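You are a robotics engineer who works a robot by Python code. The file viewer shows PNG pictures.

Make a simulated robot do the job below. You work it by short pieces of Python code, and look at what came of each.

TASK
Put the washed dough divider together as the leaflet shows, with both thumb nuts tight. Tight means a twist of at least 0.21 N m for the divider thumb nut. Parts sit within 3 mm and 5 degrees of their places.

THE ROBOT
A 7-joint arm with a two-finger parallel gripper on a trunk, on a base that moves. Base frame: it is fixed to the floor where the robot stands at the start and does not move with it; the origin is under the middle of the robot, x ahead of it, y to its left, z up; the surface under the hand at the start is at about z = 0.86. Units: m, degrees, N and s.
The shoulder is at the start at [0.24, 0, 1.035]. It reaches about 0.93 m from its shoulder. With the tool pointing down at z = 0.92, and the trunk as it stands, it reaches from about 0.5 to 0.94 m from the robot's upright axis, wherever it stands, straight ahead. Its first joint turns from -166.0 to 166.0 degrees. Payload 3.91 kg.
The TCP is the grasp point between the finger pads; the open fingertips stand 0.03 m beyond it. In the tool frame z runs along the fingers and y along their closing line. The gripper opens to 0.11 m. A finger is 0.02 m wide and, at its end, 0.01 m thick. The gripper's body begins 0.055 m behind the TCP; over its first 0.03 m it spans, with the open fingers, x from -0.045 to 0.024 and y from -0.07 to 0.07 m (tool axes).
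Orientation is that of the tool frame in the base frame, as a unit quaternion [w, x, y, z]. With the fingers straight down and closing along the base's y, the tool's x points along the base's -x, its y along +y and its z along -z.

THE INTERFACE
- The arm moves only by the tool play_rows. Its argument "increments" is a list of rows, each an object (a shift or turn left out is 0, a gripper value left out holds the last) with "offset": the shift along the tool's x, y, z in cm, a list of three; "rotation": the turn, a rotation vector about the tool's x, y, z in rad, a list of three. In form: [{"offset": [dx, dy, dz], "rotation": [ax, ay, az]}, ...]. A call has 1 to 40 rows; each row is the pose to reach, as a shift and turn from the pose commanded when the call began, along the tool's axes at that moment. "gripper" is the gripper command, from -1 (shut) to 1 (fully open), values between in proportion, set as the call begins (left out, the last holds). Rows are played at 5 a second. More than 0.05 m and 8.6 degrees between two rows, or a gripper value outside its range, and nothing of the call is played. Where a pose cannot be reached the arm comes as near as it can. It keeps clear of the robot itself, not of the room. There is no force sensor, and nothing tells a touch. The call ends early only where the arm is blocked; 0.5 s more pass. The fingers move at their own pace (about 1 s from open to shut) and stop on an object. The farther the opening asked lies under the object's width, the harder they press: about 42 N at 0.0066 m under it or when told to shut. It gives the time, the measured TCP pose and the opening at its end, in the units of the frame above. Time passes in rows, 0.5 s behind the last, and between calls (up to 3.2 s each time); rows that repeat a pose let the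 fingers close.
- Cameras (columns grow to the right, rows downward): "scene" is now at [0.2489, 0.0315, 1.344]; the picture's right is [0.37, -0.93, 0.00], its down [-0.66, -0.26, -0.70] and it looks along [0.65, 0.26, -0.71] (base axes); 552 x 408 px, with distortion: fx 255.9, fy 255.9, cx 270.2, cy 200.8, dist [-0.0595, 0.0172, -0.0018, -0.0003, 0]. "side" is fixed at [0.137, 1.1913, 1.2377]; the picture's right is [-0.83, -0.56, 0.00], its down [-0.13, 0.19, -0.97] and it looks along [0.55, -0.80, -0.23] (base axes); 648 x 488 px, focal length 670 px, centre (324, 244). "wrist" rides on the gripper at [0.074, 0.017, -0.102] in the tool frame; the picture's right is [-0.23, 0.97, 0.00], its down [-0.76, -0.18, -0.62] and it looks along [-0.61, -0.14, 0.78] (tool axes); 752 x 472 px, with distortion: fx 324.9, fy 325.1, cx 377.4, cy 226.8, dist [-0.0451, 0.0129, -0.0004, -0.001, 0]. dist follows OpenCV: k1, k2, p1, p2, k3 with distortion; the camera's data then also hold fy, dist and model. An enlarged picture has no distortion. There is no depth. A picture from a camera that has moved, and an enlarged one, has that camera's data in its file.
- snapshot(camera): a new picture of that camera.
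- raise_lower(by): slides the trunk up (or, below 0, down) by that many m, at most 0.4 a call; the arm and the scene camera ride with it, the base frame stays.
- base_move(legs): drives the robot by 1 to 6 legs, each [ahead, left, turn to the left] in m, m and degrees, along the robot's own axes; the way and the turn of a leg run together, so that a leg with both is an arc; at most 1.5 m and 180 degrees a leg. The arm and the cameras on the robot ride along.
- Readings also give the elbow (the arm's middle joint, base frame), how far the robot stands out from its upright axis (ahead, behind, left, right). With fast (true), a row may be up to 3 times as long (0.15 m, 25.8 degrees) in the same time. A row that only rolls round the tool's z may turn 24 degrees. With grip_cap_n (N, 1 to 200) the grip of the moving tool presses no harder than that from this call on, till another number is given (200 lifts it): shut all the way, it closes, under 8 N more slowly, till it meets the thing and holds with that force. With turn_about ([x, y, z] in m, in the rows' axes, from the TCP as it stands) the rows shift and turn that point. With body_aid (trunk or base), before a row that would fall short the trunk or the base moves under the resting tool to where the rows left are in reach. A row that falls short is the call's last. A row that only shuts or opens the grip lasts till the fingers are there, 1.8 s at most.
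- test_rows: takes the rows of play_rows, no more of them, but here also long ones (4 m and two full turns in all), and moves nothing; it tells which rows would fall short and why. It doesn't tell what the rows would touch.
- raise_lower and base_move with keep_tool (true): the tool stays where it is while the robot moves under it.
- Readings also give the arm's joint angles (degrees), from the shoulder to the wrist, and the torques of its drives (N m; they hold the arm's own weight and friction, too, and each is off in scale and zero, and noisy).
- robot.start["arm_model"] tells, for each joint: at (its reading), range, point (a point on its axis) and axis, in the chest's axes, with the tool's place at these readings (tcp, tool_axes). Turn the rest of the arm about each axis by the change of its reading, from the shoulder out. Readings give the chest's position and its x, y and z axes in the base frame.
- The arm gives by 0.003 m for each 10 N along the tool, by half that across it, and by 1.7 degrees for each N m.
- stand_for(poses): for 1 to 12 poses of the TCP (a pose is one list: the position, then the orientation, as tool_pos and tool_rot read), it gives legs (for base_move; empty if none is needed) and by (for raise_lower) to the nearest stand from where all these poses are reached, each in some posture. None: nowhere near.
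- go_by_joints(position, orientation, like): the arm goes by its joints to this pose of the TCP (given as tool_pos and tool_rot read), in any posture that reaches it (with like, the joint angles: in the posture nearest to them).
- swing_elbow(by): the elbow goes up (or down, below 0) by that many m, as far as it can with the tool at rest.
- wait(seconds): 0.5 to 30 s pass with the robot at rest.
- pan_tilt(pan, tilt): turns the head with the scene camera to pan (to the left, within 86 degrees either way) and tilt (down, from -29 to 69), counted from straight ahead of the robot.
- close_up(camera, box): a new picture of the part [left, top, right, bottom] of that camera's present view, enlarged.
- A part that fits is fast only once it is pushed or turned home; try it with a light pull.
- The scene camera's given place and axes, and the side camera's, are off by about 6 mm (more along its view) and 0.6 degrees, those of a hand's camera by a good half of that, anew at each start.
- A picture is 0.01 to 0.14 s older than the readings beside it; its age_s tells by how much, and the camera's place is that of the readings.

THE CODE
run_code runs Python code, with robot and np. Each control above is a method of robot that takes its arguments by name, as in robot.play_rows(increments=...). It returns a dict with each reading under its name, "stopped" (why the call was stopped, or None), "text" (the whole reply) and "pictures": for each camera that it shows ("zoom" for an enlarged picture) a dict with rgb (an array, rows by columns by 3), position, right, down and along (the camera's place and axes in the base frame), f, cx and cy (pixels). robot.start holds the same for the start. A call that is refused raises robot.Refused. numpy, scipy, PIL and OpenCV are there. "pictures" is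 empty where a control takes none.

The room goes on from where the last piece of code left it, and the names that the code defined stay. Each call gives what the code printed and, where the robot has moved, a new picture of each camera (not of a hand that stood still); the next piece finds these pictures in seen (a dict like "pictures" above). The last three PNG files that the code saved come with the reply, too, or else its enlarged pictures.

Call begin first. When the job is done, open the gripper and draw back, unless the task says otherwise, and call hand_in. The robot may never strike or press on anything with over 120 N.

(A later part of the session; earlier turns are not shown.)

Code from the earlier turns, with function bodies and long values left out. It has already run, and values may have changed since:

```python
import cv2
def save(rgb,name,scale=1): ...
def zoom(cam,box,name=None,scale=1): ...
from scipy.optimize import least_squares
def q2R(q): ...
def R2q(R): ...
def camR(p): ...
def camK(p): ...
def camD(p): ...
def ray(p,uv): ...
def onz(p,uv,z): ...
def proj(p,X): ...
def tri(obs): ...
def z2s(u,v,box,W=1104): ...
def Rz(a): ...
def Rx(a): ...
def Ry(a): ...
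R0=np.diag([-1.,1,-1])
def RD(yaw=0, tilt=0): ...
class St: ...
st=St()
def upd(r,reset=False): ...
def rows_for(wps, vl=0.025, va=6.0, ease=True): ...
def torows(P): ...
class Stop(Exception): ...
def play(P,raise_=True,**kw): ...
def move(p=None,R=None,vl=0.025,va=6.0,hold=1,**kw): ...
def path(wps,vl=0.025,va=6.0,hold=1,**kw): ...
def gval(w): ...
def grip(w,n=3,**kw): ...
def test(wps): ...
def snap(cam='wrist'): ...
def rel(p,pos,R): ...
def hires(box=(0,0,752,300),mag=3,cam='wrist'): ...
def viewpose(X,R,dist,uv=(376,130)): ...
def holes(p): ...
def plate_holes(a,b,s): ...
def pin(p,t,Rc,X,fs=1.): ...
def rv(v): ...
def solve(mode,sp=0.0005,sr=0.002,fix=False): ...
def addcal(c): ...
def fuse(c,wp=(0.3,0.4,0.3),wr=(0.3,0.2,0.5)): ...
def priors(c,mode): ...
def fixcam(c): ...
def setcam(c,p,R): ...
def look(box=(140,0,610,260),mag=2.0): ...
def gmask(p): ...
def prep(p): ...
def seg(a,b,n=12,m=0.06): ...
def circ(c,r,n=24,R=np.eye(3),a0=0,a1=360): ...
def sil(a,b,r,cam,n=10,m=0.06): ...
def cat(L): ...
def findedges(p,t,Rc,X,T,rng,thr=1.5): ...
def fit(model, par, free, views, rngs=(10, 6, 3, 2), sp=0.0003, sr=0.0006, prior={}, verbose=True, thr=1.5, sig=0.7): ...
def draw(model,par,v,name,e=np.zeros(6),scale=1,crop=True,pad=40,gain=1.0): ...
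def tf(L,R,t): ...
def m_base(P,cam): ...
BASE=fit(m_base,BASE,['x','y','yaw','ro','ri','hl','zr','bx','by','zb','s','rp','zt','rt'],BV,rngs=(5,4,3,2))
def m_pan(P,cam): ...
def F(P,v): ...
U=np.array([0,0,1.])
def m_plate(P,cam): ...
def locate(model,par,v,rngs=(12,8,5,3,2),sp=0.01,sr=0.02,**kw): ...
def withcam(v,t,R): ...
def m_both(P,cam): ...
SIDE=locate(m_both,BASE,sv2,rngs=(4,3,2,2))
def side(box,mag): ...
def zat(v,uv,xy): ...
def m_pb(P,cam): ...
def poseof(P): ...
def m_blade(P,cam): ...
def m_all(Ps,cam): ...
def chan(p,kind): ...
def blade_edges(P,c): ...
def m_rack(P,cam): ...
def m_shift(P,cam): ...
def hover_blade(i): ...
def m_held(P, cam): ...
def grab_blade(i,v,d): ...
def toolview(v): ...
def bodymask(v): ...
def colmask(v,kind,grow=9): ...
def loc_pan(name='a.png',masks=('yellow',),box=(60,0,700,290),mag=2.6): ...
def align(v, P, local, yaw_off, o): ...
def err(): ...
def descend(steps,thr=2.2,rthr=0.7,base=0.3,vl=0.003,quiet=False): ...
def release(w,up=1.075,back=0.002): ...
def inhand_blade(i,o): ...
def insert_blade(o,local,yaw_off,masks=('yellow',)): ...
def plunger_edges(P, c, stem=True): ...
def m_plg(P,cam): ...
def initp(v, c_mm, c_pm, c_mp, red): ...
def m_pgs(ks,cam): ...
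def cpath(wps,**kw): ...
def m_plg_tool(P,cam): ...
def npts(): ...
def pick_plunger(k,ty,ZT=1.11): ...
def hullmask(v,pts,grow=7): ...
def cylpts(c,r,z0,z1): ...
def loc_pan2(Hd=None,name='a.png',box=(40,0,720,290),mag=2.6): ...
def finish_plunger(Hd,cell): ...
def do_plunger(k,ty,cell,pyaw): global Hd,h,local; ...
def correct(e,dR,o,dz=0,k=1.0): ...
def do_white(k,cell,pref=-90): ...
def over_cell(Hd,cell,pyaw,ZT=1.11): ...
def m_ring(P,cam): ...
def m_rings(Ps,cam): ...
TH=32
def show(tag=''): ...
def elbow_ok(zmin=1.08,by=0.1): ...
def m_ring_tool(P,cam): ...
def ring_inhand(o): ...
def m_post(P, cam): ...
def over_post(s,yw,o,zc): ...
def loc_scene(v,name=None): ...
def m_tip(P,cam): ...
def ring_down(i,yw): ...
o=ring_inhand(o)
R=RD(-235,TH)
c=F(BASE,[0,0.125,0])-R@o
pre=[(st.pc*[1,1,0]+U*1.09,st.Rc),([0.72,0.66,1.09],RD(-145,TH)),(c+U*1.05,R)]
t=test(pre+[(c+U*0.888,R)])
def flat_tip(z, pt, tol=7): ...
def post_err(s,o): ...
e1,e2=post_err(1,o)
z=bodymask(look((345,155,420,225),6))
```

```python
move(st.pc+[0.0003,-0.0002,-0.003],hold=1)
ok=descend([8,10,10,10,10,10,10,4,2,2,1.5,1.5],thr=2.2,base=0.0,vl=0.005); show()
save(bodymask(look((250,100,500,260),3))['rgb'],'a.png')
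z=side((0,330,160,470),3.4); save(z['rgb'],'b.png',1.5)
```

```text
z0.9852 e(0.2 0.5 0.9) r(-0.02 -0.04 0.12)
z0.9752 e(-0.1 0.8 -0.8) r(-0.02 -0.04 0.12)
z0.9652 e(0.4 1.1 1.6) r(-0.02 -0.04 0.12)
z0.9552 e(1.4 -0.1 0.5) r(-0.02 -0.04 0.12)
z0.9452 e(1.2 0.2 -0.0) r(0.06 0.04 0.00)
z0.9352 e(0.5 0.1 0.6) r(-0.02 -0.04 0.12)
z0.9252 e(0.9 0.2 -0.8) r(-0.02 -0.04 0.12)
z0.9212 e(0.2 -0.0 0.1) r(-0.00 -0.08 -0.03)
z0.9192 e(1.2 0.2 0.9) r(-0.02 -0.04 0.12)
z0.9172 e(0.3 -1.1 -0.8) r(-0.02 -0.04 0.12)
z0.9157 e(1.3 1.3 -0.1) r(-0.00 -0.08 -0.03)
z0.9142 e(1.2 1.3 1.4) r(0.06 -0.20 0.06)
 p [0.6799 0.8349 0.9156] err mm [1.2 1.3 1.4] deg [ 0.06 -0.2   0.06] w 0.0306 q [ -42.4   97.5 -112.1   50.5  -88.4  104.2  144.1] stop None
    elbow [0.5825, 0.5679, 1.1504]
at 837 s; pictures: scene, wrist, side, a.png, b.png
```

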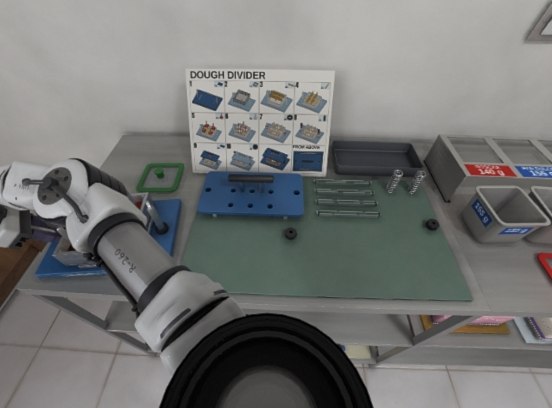

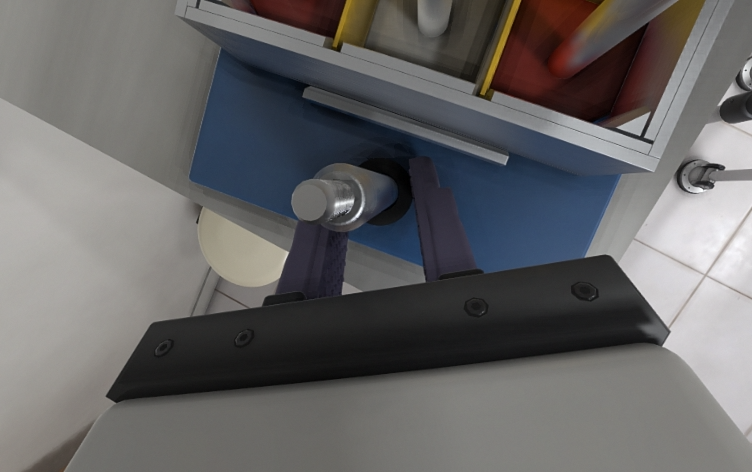

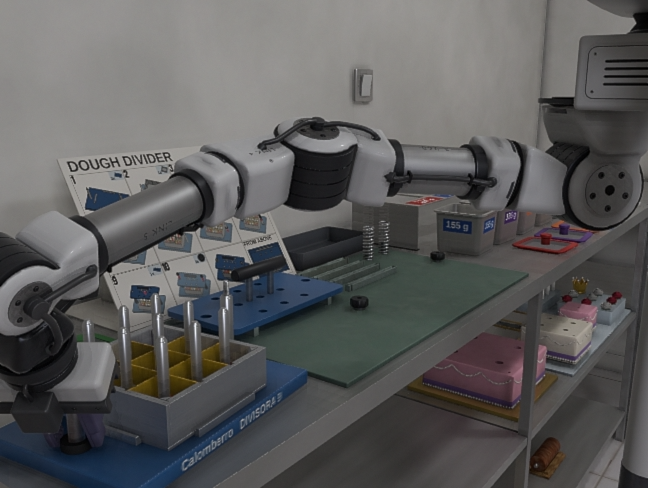

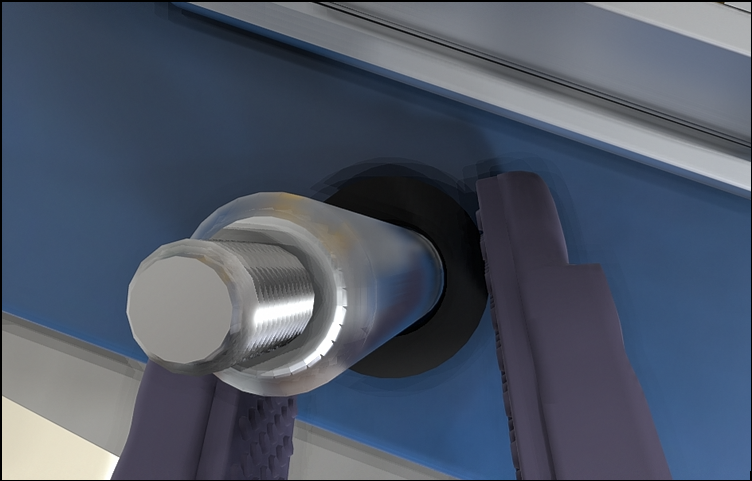

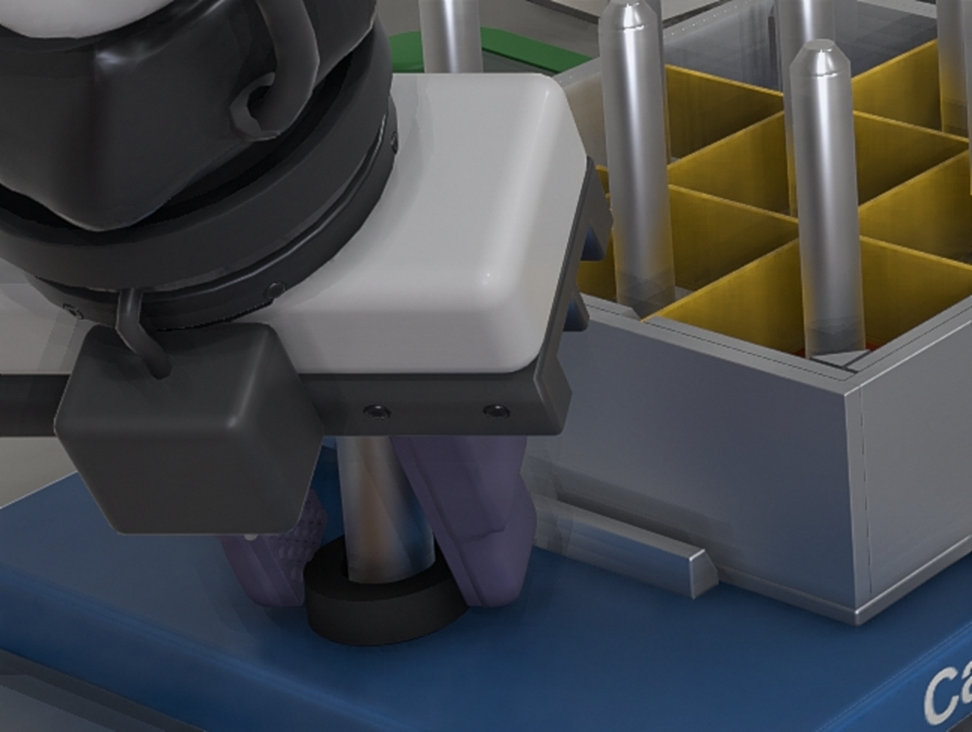

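```python
move(st.pc+U*0.001,hold=0)
grip(0.039,n=4); move(st.pc+U*0.015,vl=0.004,hold=0); move(st.pc*[1,1,0]+U*1.07,vl=0.015,hold=0)
cpath([([0.72,0.66,1.1],RD(-145,15)),([0.74,0.3,1.11],RD(-90,10))],hold=0,gripper=gval(0.06)); show()
SV=[]
for R,d,uv in [(RD(-70,-15),0.34,(376,110)),(RD(-120,15),0.30,(376,110))]:
    vp=viewpose([0.858,-0.085,0.91],R,d,uv); print(vp[0])
    cpath([vp],hold=2,gripper=1.0); show(); SV.append(look((250,10,500,230),3.5))
save(SV[0]['rgb'],'a.png',1.3); save(SV[1]['rgb'],'b.png',1.3)
z=side((350,205,410,285),6); save(z['rgb'],'c.png',1.5); SVs=z
```

```text
p [0.74   0.2994 1.1096] err mm [ 0.  -0.6 -0.4] deg [ 0.23 -0.01  0.16] w 0.0597 q [ 64.4 100.1 -66.1 115.  -64.3  98.1 -32.9] stop None
    elbow [0.5212, -0.0006, 1.1977]
[ 0.8377 -0.0044  1.1128]
 p [ 0.8377 -0.0064  1.1129] err mm [-0.  -2.   0.1] deg [ 0.18 -0.14 -0.11] w 0.1097 q [ 73.3 107.2 -80.   85.2 -88.5  99.2 -97.3] stop None
    elbow [0.4732, -0.015, 1.2326]
[ 0.8467 -0.1154  1.0871]
 p [ 0.8473 -0.1155  1.086 ] err mm [ 0.6 -0.1 -1.1] deg [-0.06 -0.16 -0.12] w 0.1097 q [ 68.1  99.7 -77.8  47.7 -75.8 102.1 -75.7] stop None
    elbow [0.5022, -0.0162, 1.1885]
at 859 s; pictures: scene, wrist, side, a.png, b.png, c.png
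```

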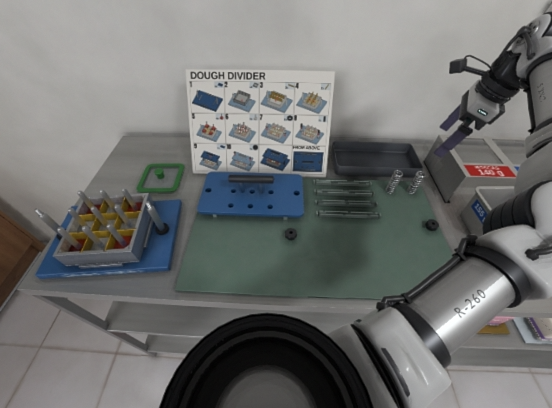

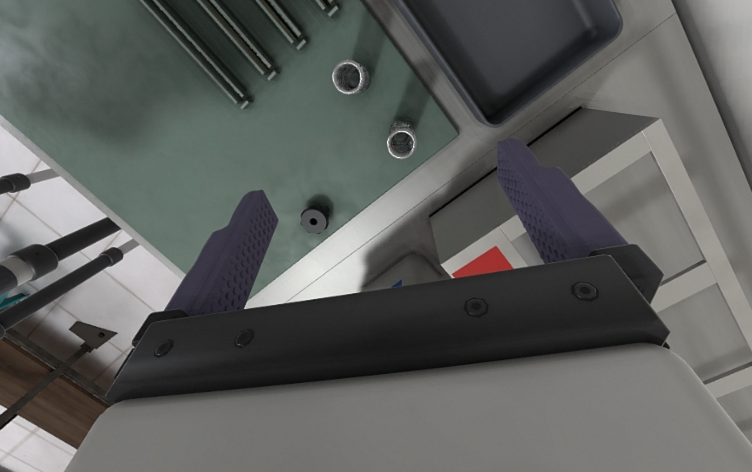

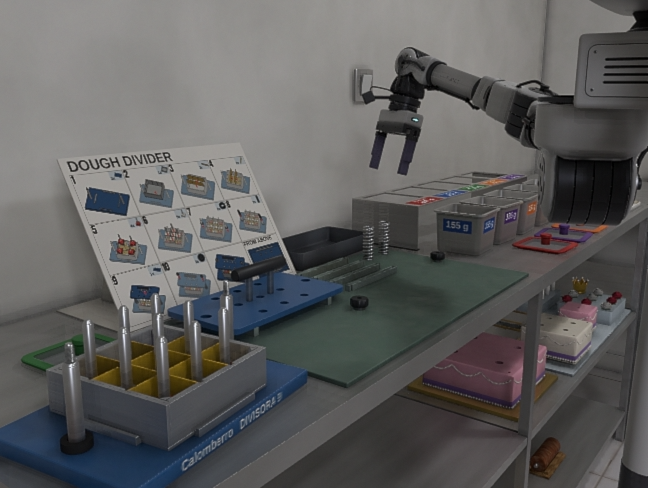

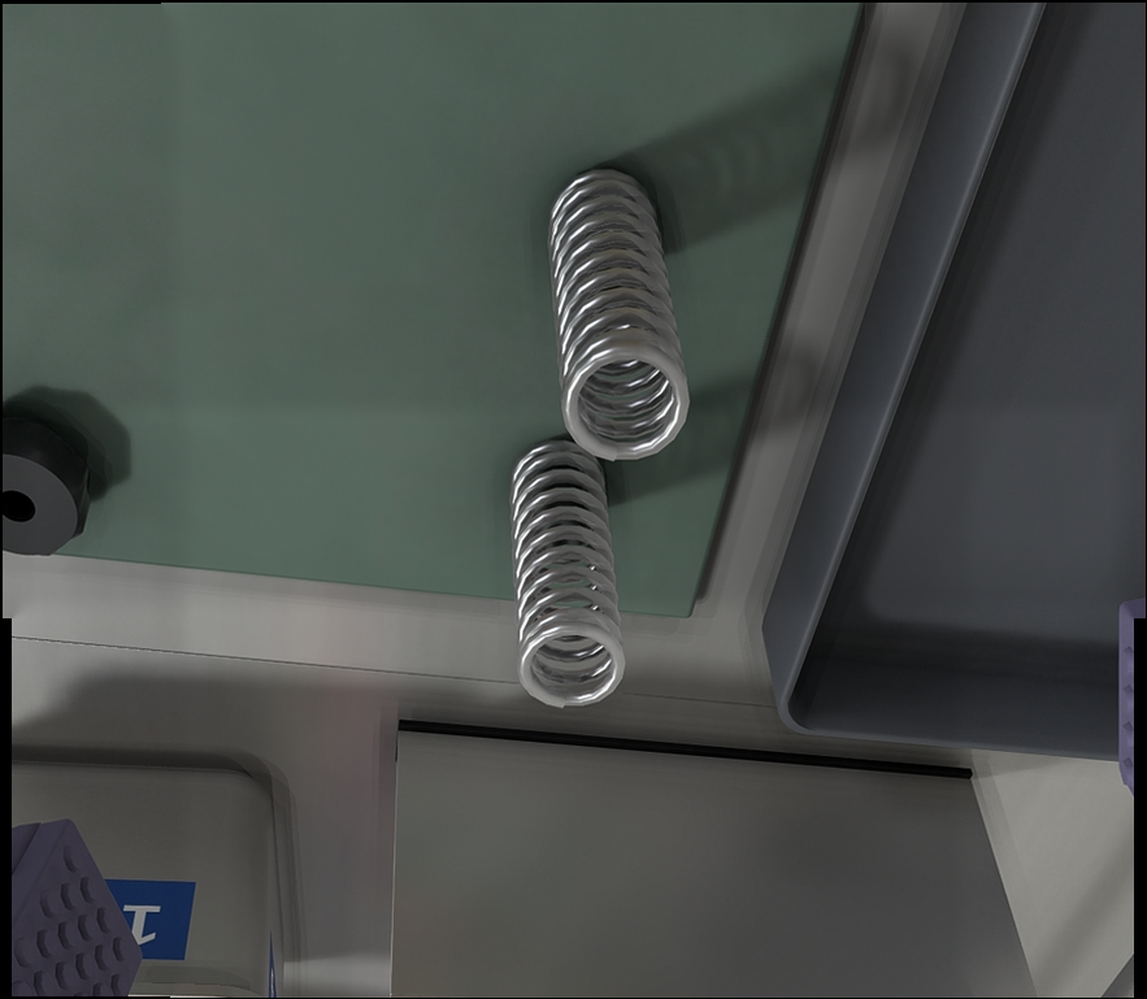

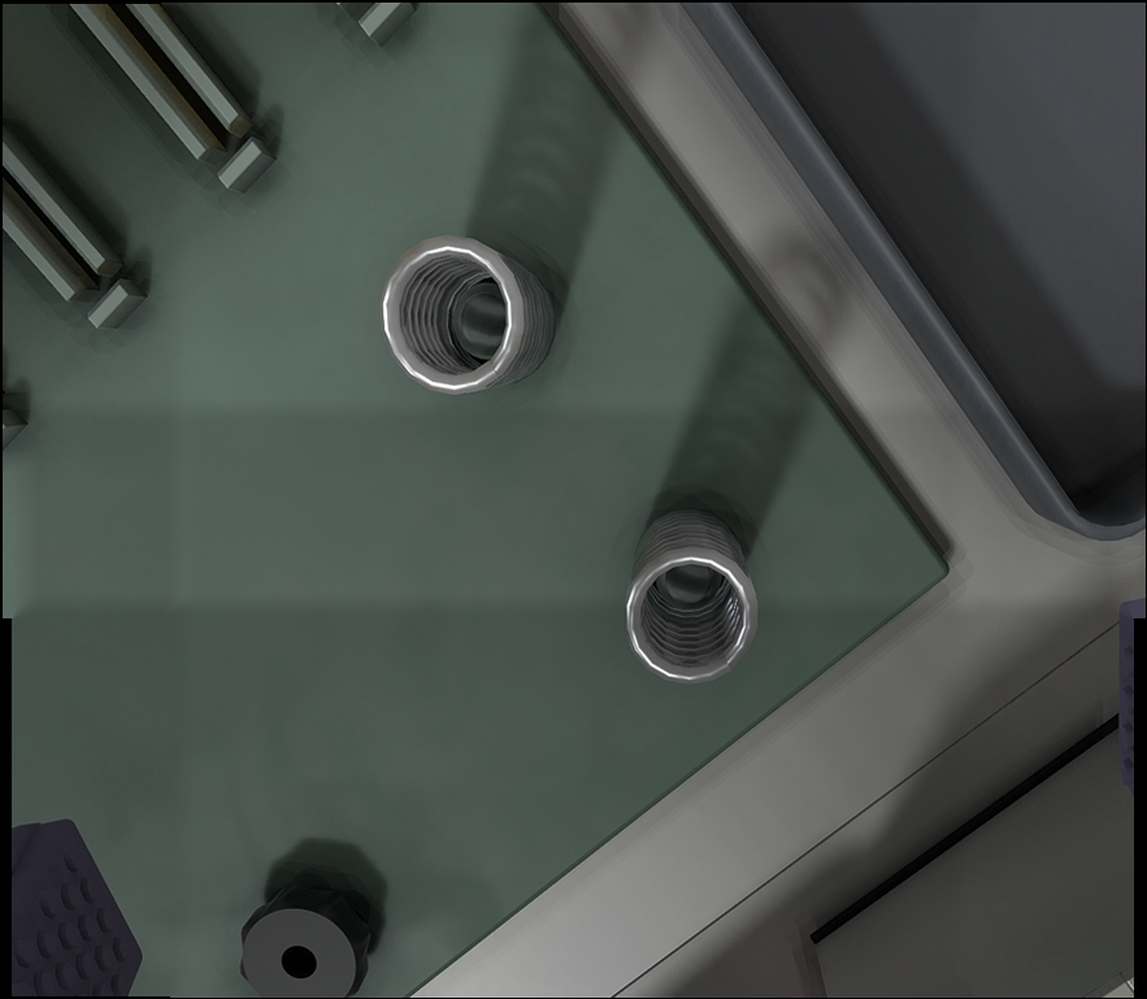

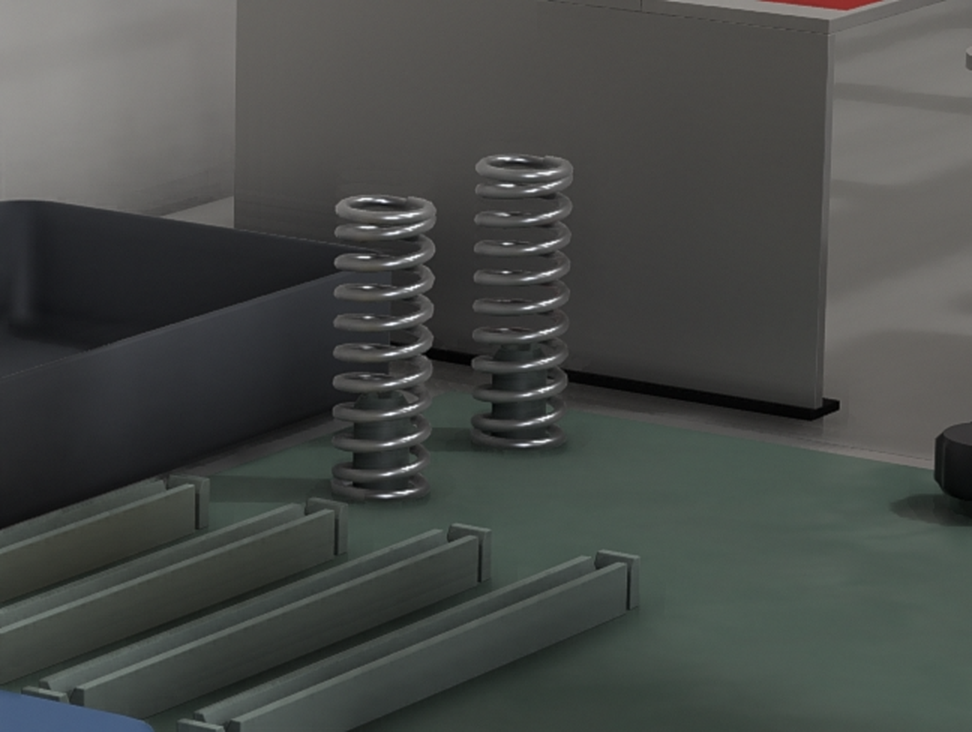

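```python
def m_spring(P,cam):
    R,t=poseof(P); c=(cam-t)@R; a=np.degrees(np.arctan2(c[1],c[0])); A=np.arange(36)*10.; wi=np.abs((A-a+180)%360-180); d=np.linalg.norm(c[:2])
    # origin: centre of the top coil
    L=[circ([0,0,0],P['ro'],36)+(wi>85,), circ([0,0,0],P['ro']-0.003,36)+((wi<50)&(P.get('inner',0)>0),), circ([0,0,-P['L']],P['ro'],36)+((wi<70)&(d>0.03),)]
    L+=[l+(d>0.03,) for l in sil([0,0,-P['L']],[0,0,0],P['ro']-0.0002,c,18)]
    return tf(L,R,t)
SP=[]
for uvs in [((625,402),(453,314)),((572,665),(692,617))]:
    X,e=tri([(SV[i],np.array(uvs[i])/1.3) for i in range(2)]); print(X,e)
    SP.append(fit(m_spring,dict(x=X[0],y=X[1],z=X[2],yaw=0,ro=0.013,L=X[2]-0.870),['x','y','z','ro','L'],SV,rngs=(6,4,3)))
_=draw(lambda Ps,c:sum([m_spring(P,c) for P in Ps],[]),SP,SV[0],'a.png',scale=2)
print('bin box corner',tri([(SV[0],np.array((400,721))/1.3),(SV[1],np.array((812,938))/1.3)]))
print('box top',zat(withcam(SVs,*SIDE),np.array((832,30))/1.5,[0.79,-0.21]))
```

```text
[ 0.8622 -0.0527  0.9383] [array([ 1.2, -0.3]), array([-0.6,  1.4])]
x=0.8622(0.0002) y=-0.0531(0.0003) z=0.9379(0.0007) ro=0.0124(0.0000) L=0.0700(0.0004) | n [69, 68] med 0.49 px
 cam dev mm [0.17 0.05 0.2 ] deg [0.03 0.01 0.01]
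[ 0.8595 -0.1181  0.9382] [array([-0.2,  0.1]), array([ 0.1, -0.2])]
x=0.8598(0.0003) y=-0.1177(0.0004) z=0.9392(0.0008) ro=0.0120(0.0000) L=0.0704(0.0003) | n [69, 69] med 0.46 px
 cam dev mm [0.14 0.05 0.03] deg [0.01 0.01 0.01]
bin box corner (array([ 0.8215, -0.2106,  0.8593]), [array([-0.5,  0.2]), array([ 0.3, -0.6])])
box top [ 0.8132 -0.1988  0.9694]
at 859 s; pictures: a.png
```

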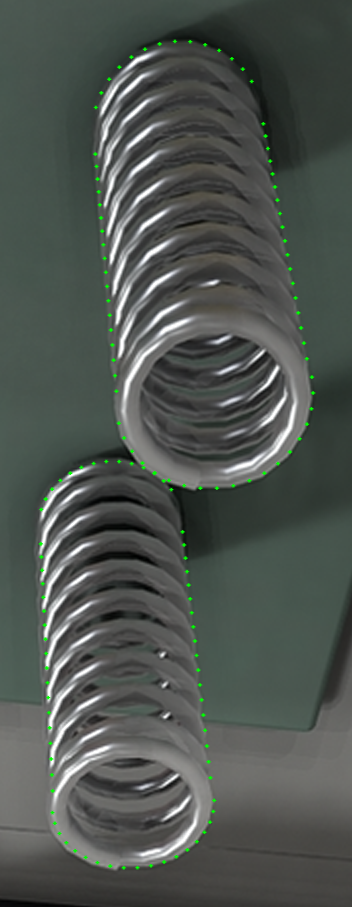

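```python
for P in SP: P.update(z=0.9385,ro=0.0123,L=0.0695,rx=0,ry=0)
def m_spring_tool(P,cam):
    t=np.array([P['x'],P['y'],P['z']]); Q=dict(P,x=0,y=0,z=0,yaw=0)
    return tf(m_spring(Q,(cam-t)@R0),R0,t)
def pick_spring(i,ty=-90):
    P=SP[i]; R=RD(ty); c=np.array([P['x'],P['y'],0])
    pre=[(st.pc*[1,1,0]+U*max(1.09,st.pc[2]),st.Rc),(c+U*1.08,R),(c+U*0.99,R)]
    t=test(pre+[(c+U*0.94,R)])
    if not t.startswith('every'): raise Stop(t)
    path(pre,gripper=gval(0.045),hold=3); show(); assert st.r['elbow'][2]>1.1
    v=bodymask(look((280,70,480,260),3))
    Q=fit(m_spring,P,['x','y','z'],[v],rngs=(8,5,3),sp=0,prior=dict(z=0.0005))
    if npts()<35: draw(m_spring,P,v,'a.png',crop=False); raise Stop('spring not where expected')
    e=(np.array([Q['x'],Q['y'],0])-v['fp'])*[1,1,0]; assert np.linalg.norm(e)<0.004
    move(st.pc*[1,1,0]+e*0.7+U*0.939,vl=0.01,hold=3)
    v=bodymask(look((280,70,480,260),3))
    Q=fit(m_spring,P,['x','y','z'],[v],rngs=(10,6,4),sp=0,prior=dict(z=0.0005))
    if npts()<35: draw(m_spring,P,v,'a.png',crop=False); raise Stop('spring not where expected')
    o=v['fR'].T@(np.array([Q['x'],Q['y'],Q['z']])-v['fp']); print('top coil in tool mm',o*1000); assert np.abs(o[:2]).max()<0.003
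    if abs(o[1])>0.0007: move(st.pc+st.Rc@[0,o[1],0],hold=2)
    grip(0,n=7,grip_cap_n=20); show()
    if not 0.018<st.w<0.028: raise Stop('grip width')
    move(st.pc+U*0.04,vl=0.005,hold=0); move(st.pc+U*0.03,vl=0.015,hold=2); show()
    h=toolview(bodymask(look((280,70,480,260),3)))
    Hs=fit(m_spring_tool,dict(P,x=o[0],y=0,z=o[2]),['x','y','z','rx','ry'],[h],rngs=(8,5,3),sp=0,prior=dict(z=0.0004,rx=1,ry=1))
    draw(m_spring_tool,Hs,h,'b.png',crop=False)
    ob=np.array([Hs['x'],Hs['y'],Hs['z']])+R0@poseof(dict(Hs,yaw=0))[0]@[0,0,-0.0705]; print('foot in tool',ob*1000)
    return Hs,ob
Hs,ob=pick_spring(1)
```

```text
p [ 0.8609 -0.117   0.9907] err mm [1.1 0.7 0.7] deg [-0.16  0.16  0.08] w 0.0448 q [  66.1   95.6  -87.1   54.1  -87.3   95.7 -101.6] stop None
    elbow [0.5175, -0.0109, 1.1576]
x=0.8590(0.0000) y=-0.1197(0.0001) z=0.9365(0.0002) | n [67] med 0.64 px
x=0.8591(0.0000) y=-0.1186(0.0001) z=0.9378(0.0001) | n [69] med 0.80 px
top coil in tool mm [ 0.2084 -0.5712  0.1146]
 p [ 0.8608 -0.1185  0.937 ] err mm [ 2.   0.6 -2. ] deg [-0.16 -0.    0.08] w 0.0247 q [  66.9   91.7  -89.2   55.7  -89.2   91.8 -101.1] stop None
    elbow [0.514, -0.0173, 1.131]
 p [ 0.8594 -0.1198  1.0085] err mm [ 0.6 -0.7 -0.5] deg [-0.16 -0.    0.08] w 0.0247 q [  65.9   97.3  -86.6   53.   -86.4   97.1 -102.3] stop None
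    elbow [0.5175, -0.0087, 1.1686]
x=0.0009(0.0003) y=-0.0003(0.0001) z=-0.0001(0.0003) rx=0.2177(0.1048) ry=-1.6238(0.1779) | n [45] med 0.57 px
foot in tool [-1.051  -0.0114 70.3361]
at 872 s; pictures: scene, wrist, side, b.png
```

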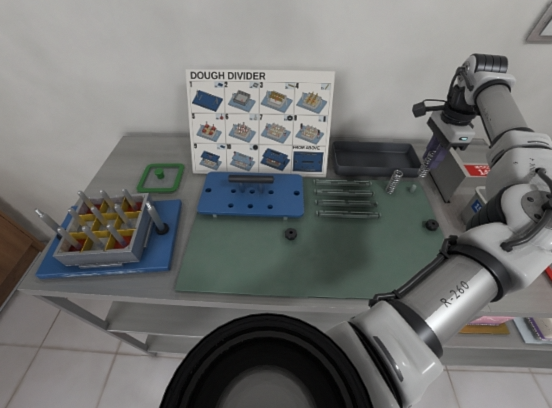

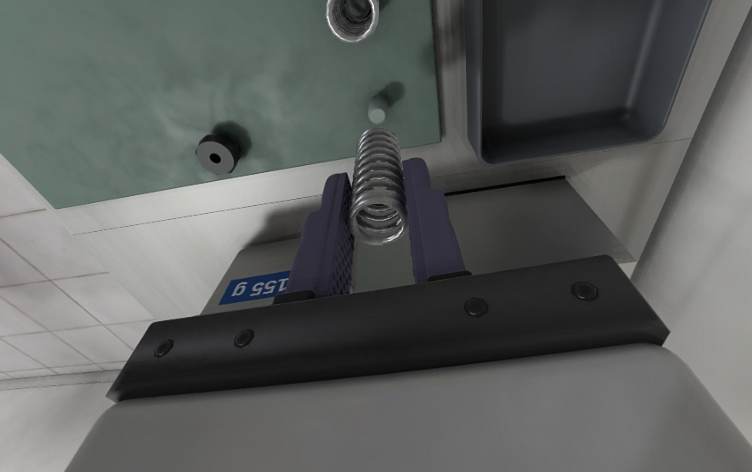

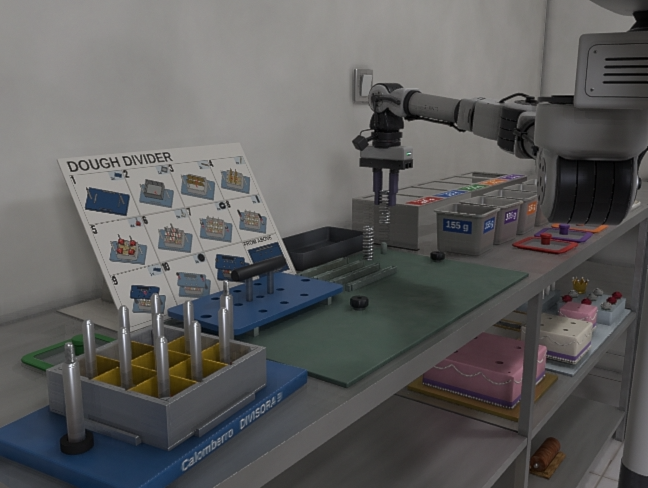

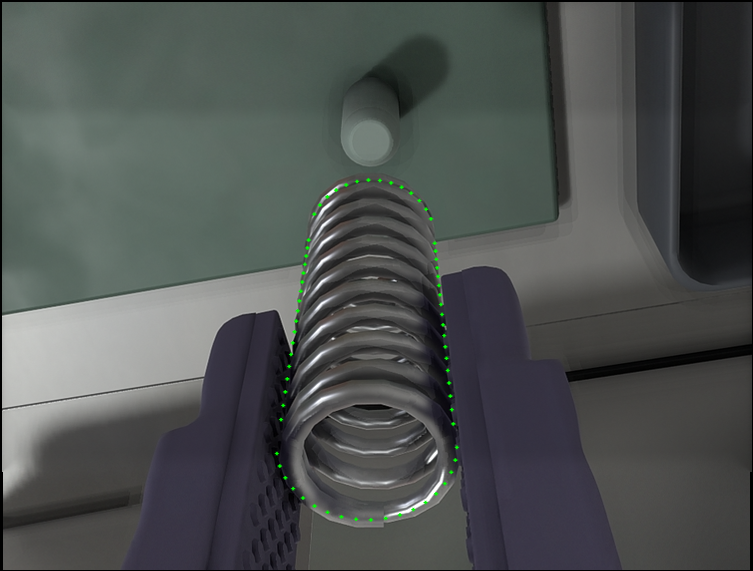

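```python
ob=np.array([0.0,0.0,0.0705])
def post_align(s,ob,name='a.png',box=(60,0,700,290)):
    v=bodymask(look(box,2.2))
    hullmask(v,[v['fp']+v['fR']@(np.array([ob[0],ob[1],0])+[a*.014,b*.014,z]) for a in(-1,1) for b in(-1,1) for z in(0,ob[2])])
    d=loc_scene(v,name); pt=F(BASE,[0,s*0.125,BASE['zt']])+d-[0.0003,0.0002,0]; e=pt-v['fp']-v['fR']@ob
    print('post top minus part mm',e*1000); return e,v
def spring_over(s,ob,yw=-85):
    R=RD(yw); c=F(BASE,[0,s*0.125,0])-R@ob*[1,1,0]-[0.0004,0,0]
    cpath([(st.pc*[1,1,0]+U*1.10,st.Rc),(c+U*1.10,R),(c+U*(BASE['zt']+ob[2]+0.004),R)],hold=3); show()
    return post_align(s,ob)
e,v=spring_over(1,ob,5)
z=side((30,290,130,380),5.4); save(z['rgb'],'b.png',1.5)
```

```text
p [0.688  0.8245 1.0679] err mm [ 2.5  0.7 -0.2] deg [-0.24  0.22  0.04] w 0.0247 q [-23.  106.1 -89.9  64.  -75.4  97.3 -96.7] stop None
    elbow [0.6428, 0.4698, 1.2169]
dx=-0.0002(0.0000) dy=0.0010(0.0001) dz=0.0004(0.0001) | n [139] med 0.16 px
post top minus part mm [-1.7689  0.5588 -3.3034]
at 884 s; pictures: scene, wrist, side, a.png, b.png
```

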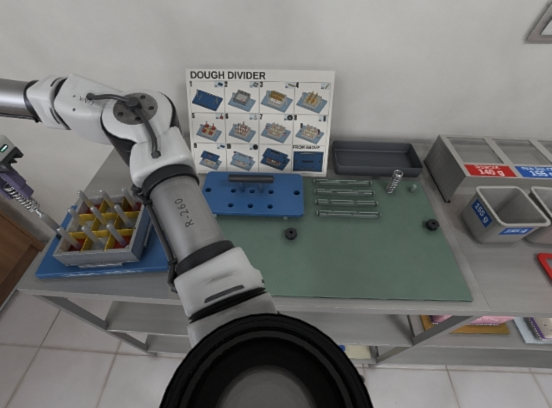

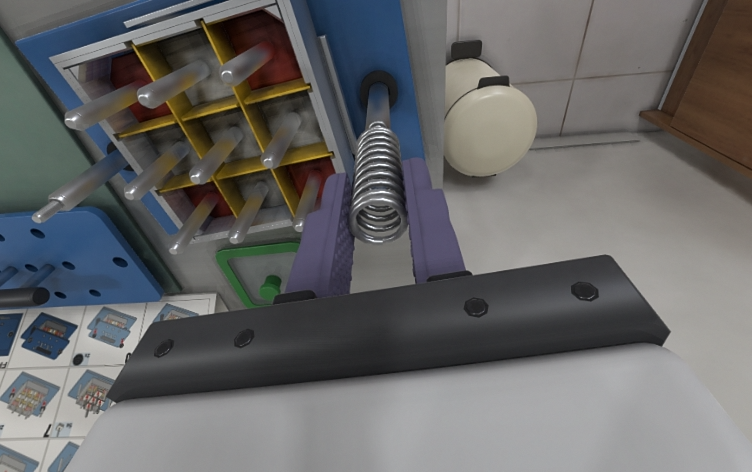

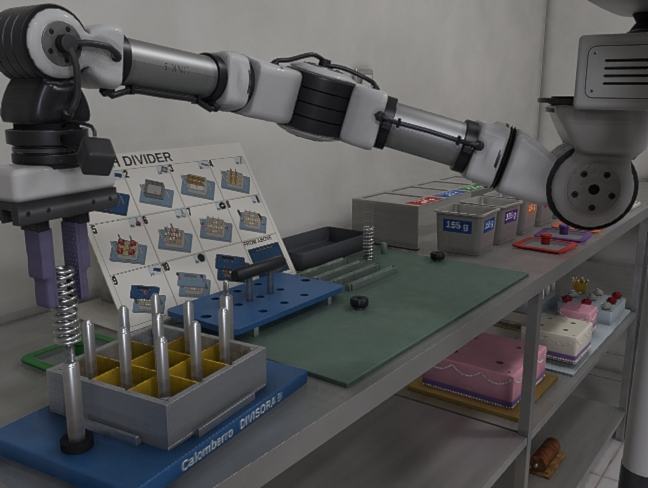

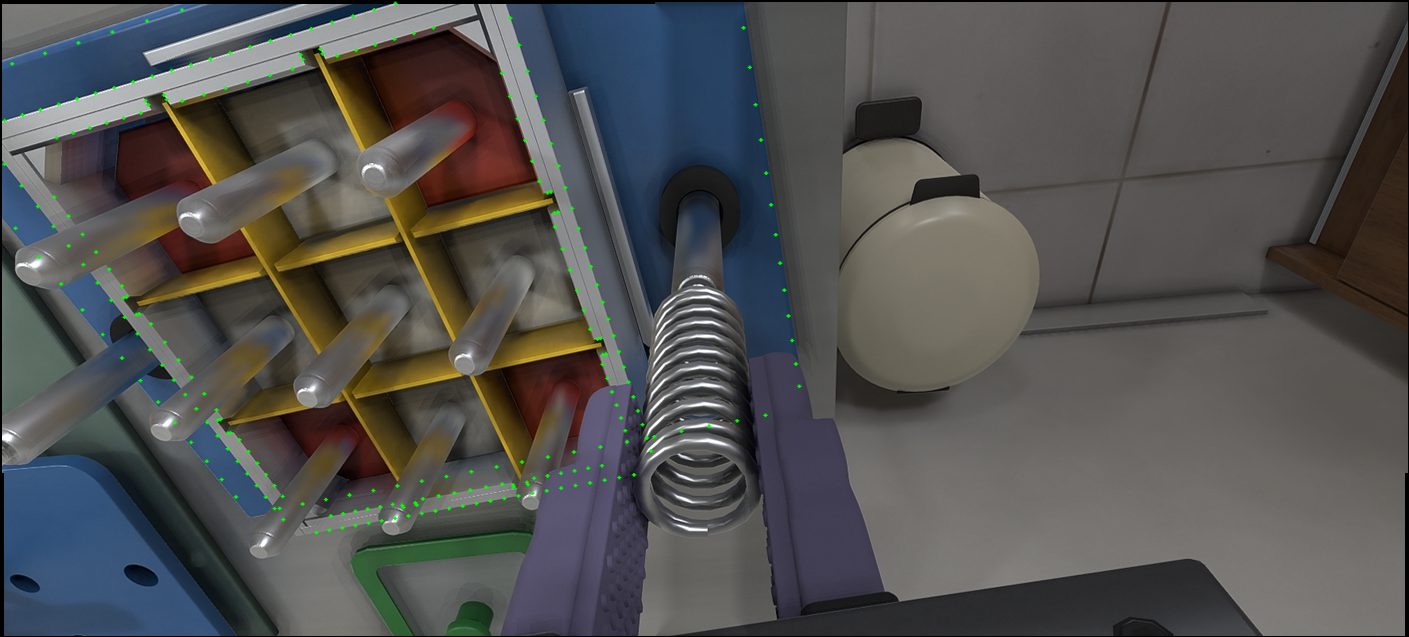

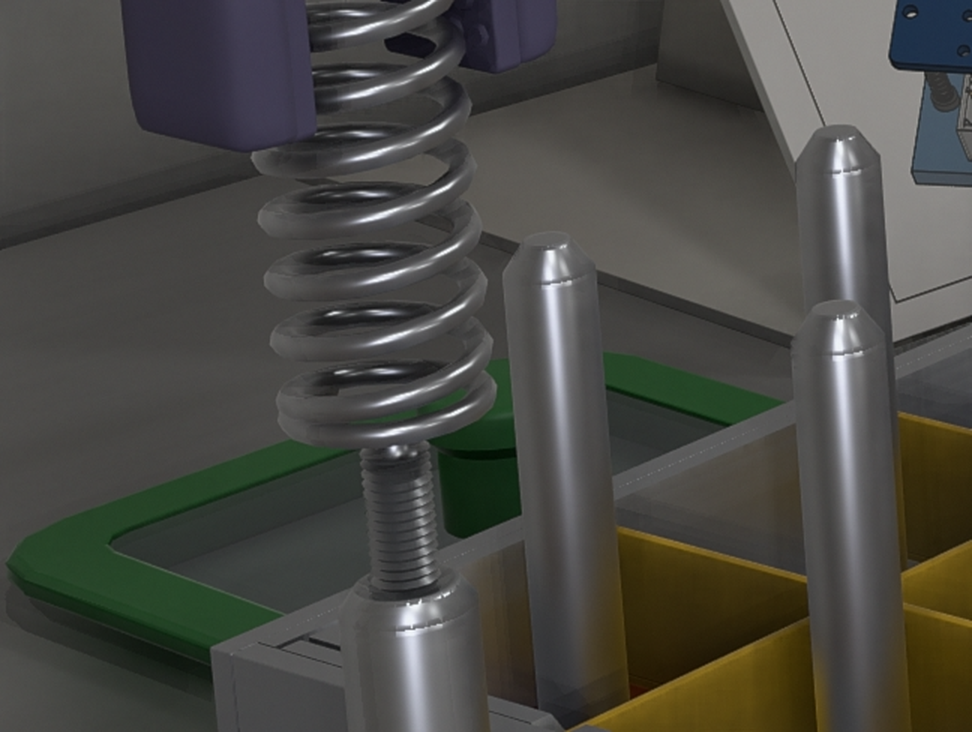

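```python
def spring_in(s,ob,e):
    move(st.pc+e*[0.7,0.7,0]-U*0.016,vl=0.005,hold=3)
    e,v=post_align(s,ob)
    if np.abs(e[:2]).max()>0.0006:
        move(st.pc+e*[0.6,0.6,0]-U*0.002,hold=3); e,v=post_align(s,ob)
    assert np.linalg.norm(e[:2])<0.0015
    if not descend([3,3,3,3,4],thr=2.2): raise Stop('contact at the shoulder')
    rest=(st.pc[2]-0.970)*1000
    return descend([rest/7]*7+[2,2,2,2,2],thr=2.2,vl=0.005)
ok=spring_in(1,ob,e); show()
z=side((20,320,150,470),3.2); save(z['rgb'],'b.png',1.7)
```

```text
dx=-0.0001(0.0000) dy=0.0016(0.0001) dz=-0.0004(0.0001) | n [132] med 0.16 px
post top minus part mm [ 0.1767  0.3796 12.3826]
z1.0491 e(1.1 0.2 0.2) r(-0.24 0.22 0.04)
z1.0461 e(0.6 0.4 -0.8) r(-0.24 0.22 0.04)
z1.0431 e(2.2 -0.6 0.3) r(0.00 0.00 -0.07)
z1.0401 e(1.0 -0.3 -1.0) r(-0.12 0.11 0.04)
z1.0361 e(1.2 0.7 -0.1) r(-0.12 0.22 0.04)
z1.0266 e(2.0 0.0 0.5) r(-0.11 -0.12 -0.07)
z1.0172 e(1.7 1.1 -0.1) r(-0.11 -0.12 -0.07)
z1.0078 e(2.9 -0.4 0.6) r(0.00 -0.11 -0.19)
z0.9983 e(1.1 0.7 0.1) r(-0.34 -0.01 -0.07)
z0.9889 e(0.4 0.9 0.3) r(-0.11 -0.00 0.04)
z0.9794 e(2.4 0.5 -0.5) r(-0.12 0.11 0.04)
z0.9700 e(-0.1 0.0 1.4) r(-0.11 -0.00 -0.07)
z0.9680 e(1.0 0.0 1.3) r(-0.11 -0.00 -0.07)
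z0.9660 e(2.0 0.2 1.1) r(-0.11 -0.00 -0.07)
z0.9640 e(1.8 -0.1 -0.4) r(-0.11 -0.00 -0.07)
z0.9620 e(1.8 -0.1 1.3) r(-0.11 -0.00 -0.07)
z0.9600 e(1.8 -0.1 3.3) r(-0.11 -0.00 -0.07) 
CONTACT
 p [0.686  0.8241 0.9633] err mm [ 1.8 -0.1  3.3] deg [-0.11 -0.   -0.07] w 0.0247 q [-21.2  98.6 -94.5  70.1 -80.4  88.8 -93.8] stop None
    elbow [0.6589, 0.4666, 1.1708]
at 902 s; pictures: scene, wrist, side, a.png, b.png
```

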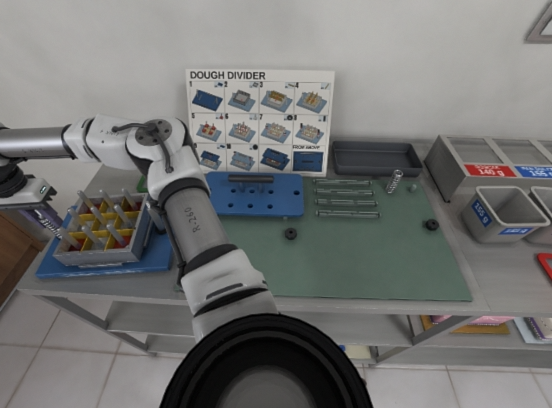

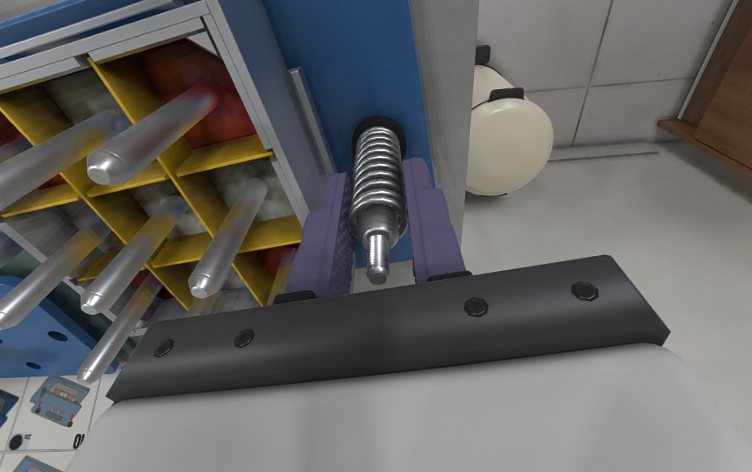

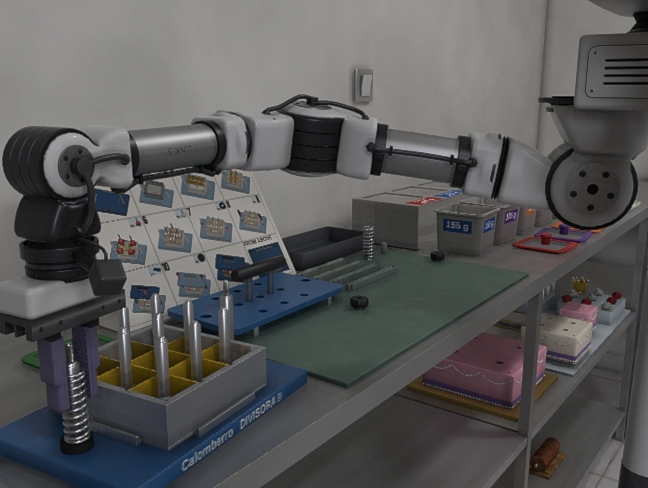

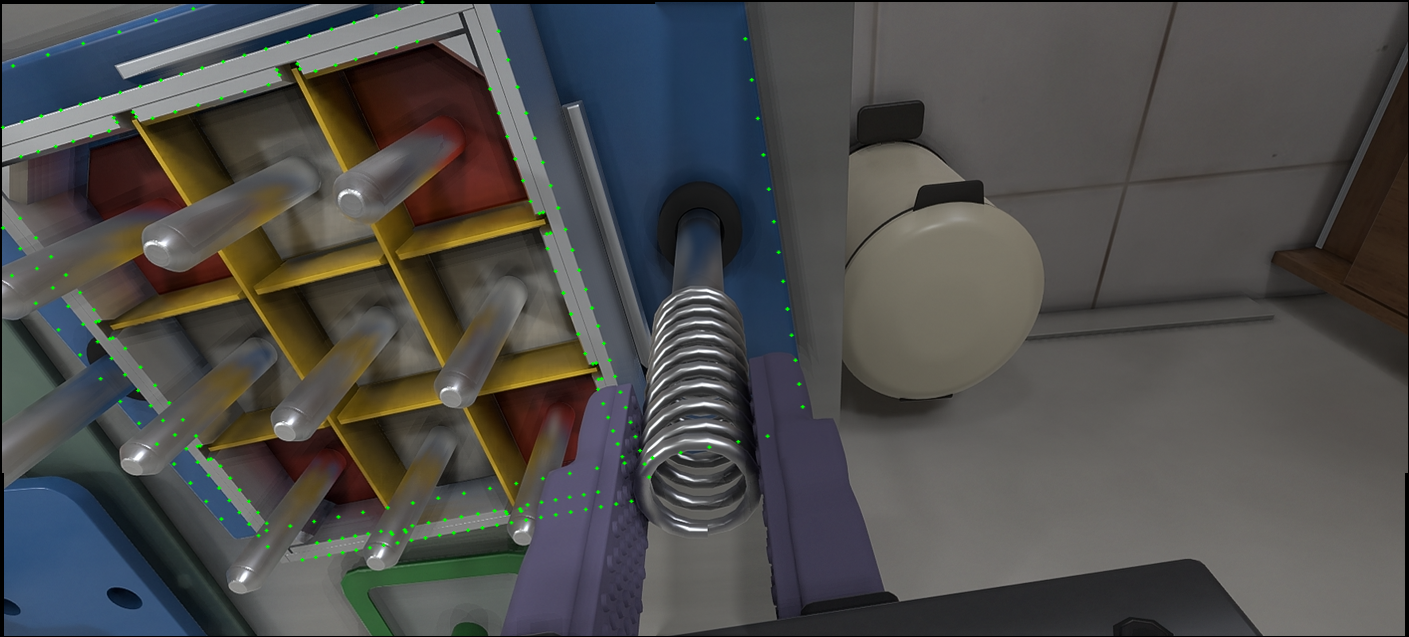

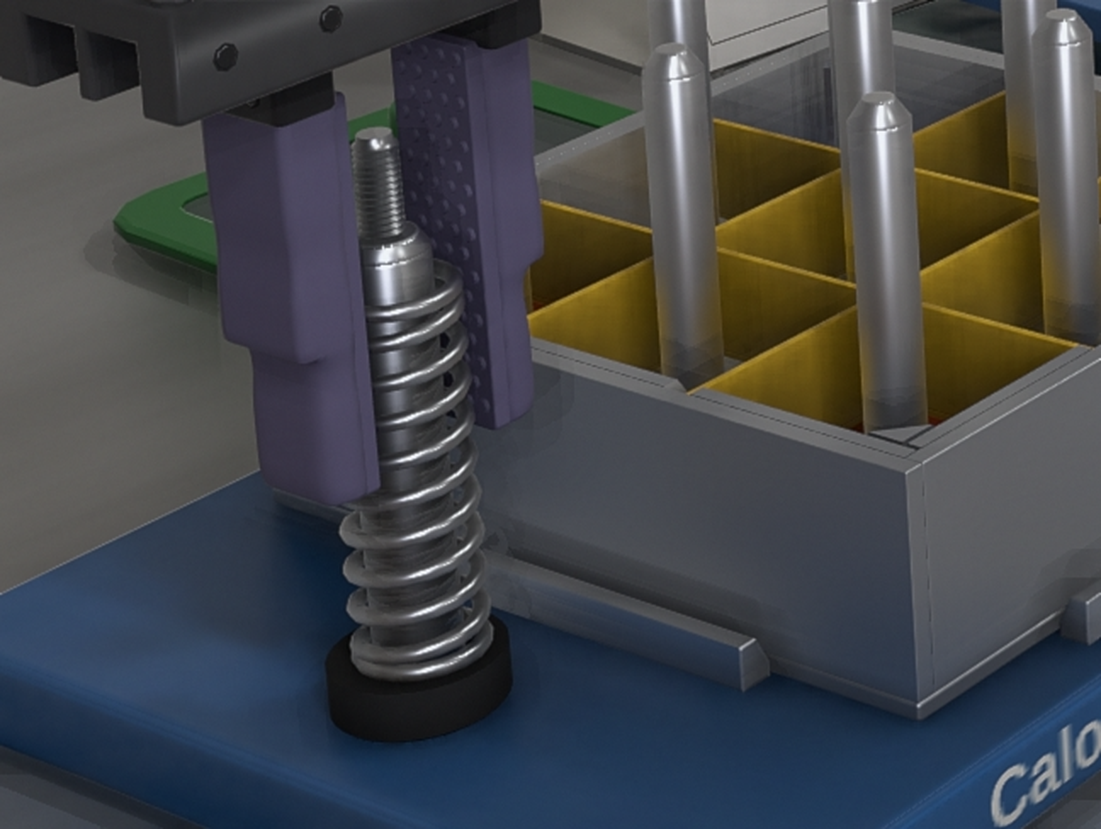

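```python
release(0.036,up=1.09,back=0.003)
Hs,_=pick_spring(0)
e,v=spring_over(-1,ob,5)
```

```text
p [ 0.8627 -0.0531  0.9905] err mm [ 0.5 -0.   0.5] deg [-0.16  0.16  0.16] w 0.0444 q [ 68.3  97.9 -89.3  67.6 -83.   93.8 -90.4] stop None
    elbow [0.5051, -0.017, 1.1691]
x=0.8617(0.0000) y=-0.0549(0.0001) z=0.9360(0.0003) | n [68] med 0.73 px
x=0.8616(0.0000) y=-0.0542(0.0001) z=0.9370(0.0001) | n [69] med 0.67 px
top coil in tool mm [0.3939 0.0357 1.8248]
 p [ 0.8616 -0.0551  0.9396] err mm [ 0.2 -0.7  0.6] deg [-0.16  0.16  0.16] w 0.0245 q [ 68.9  94.2 -91.9  69.  -85.4  89.9 -90. ] stop None
    elbow [0.5048, -0.0194, 1.1447]
 p [ 0.8625 -0.055   1.008 ] err mm [ 1.1 -0.6 -1. ] deg [-0.16  0.16  0.16] w 0.0245 q [ 68.1  99.3 -88.6  66.7 -82.   95.1 -91. ] stop None
    elbow [0.5058, -0.0158, 1.1753]
x=0.0005(0.0003) y=-0.0005(0.0001) z=0.0023(0.0003) rx=0.4327(0.0993) ry=-1.2011(0.1649) | n [49] med 0.63 px
foot in tool [-0.9687 -0.0132 72.8237]
 p [0.7095 0.5742 1.067 ] err mm [ 2.  -0.6 -1.1] deg [ 0.34  0.13 -0.3 ] w 0.0245 q [ 20.5 107.7 -79.6 107.2 -69.9  94.1 -95.5] stop None
    elbow [0.672, 0.2172, 1.2311]
dx=0.0006(0.0001) dy=-0.0006(0.0000) dz=-0.0001(0.0001) | n [104] med 0.13 px
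post top minus part mm [-0.1616 -0.7052 -3.925 ]
at 937 s; pictures: scene, wrist, side, b.png, a.png
```

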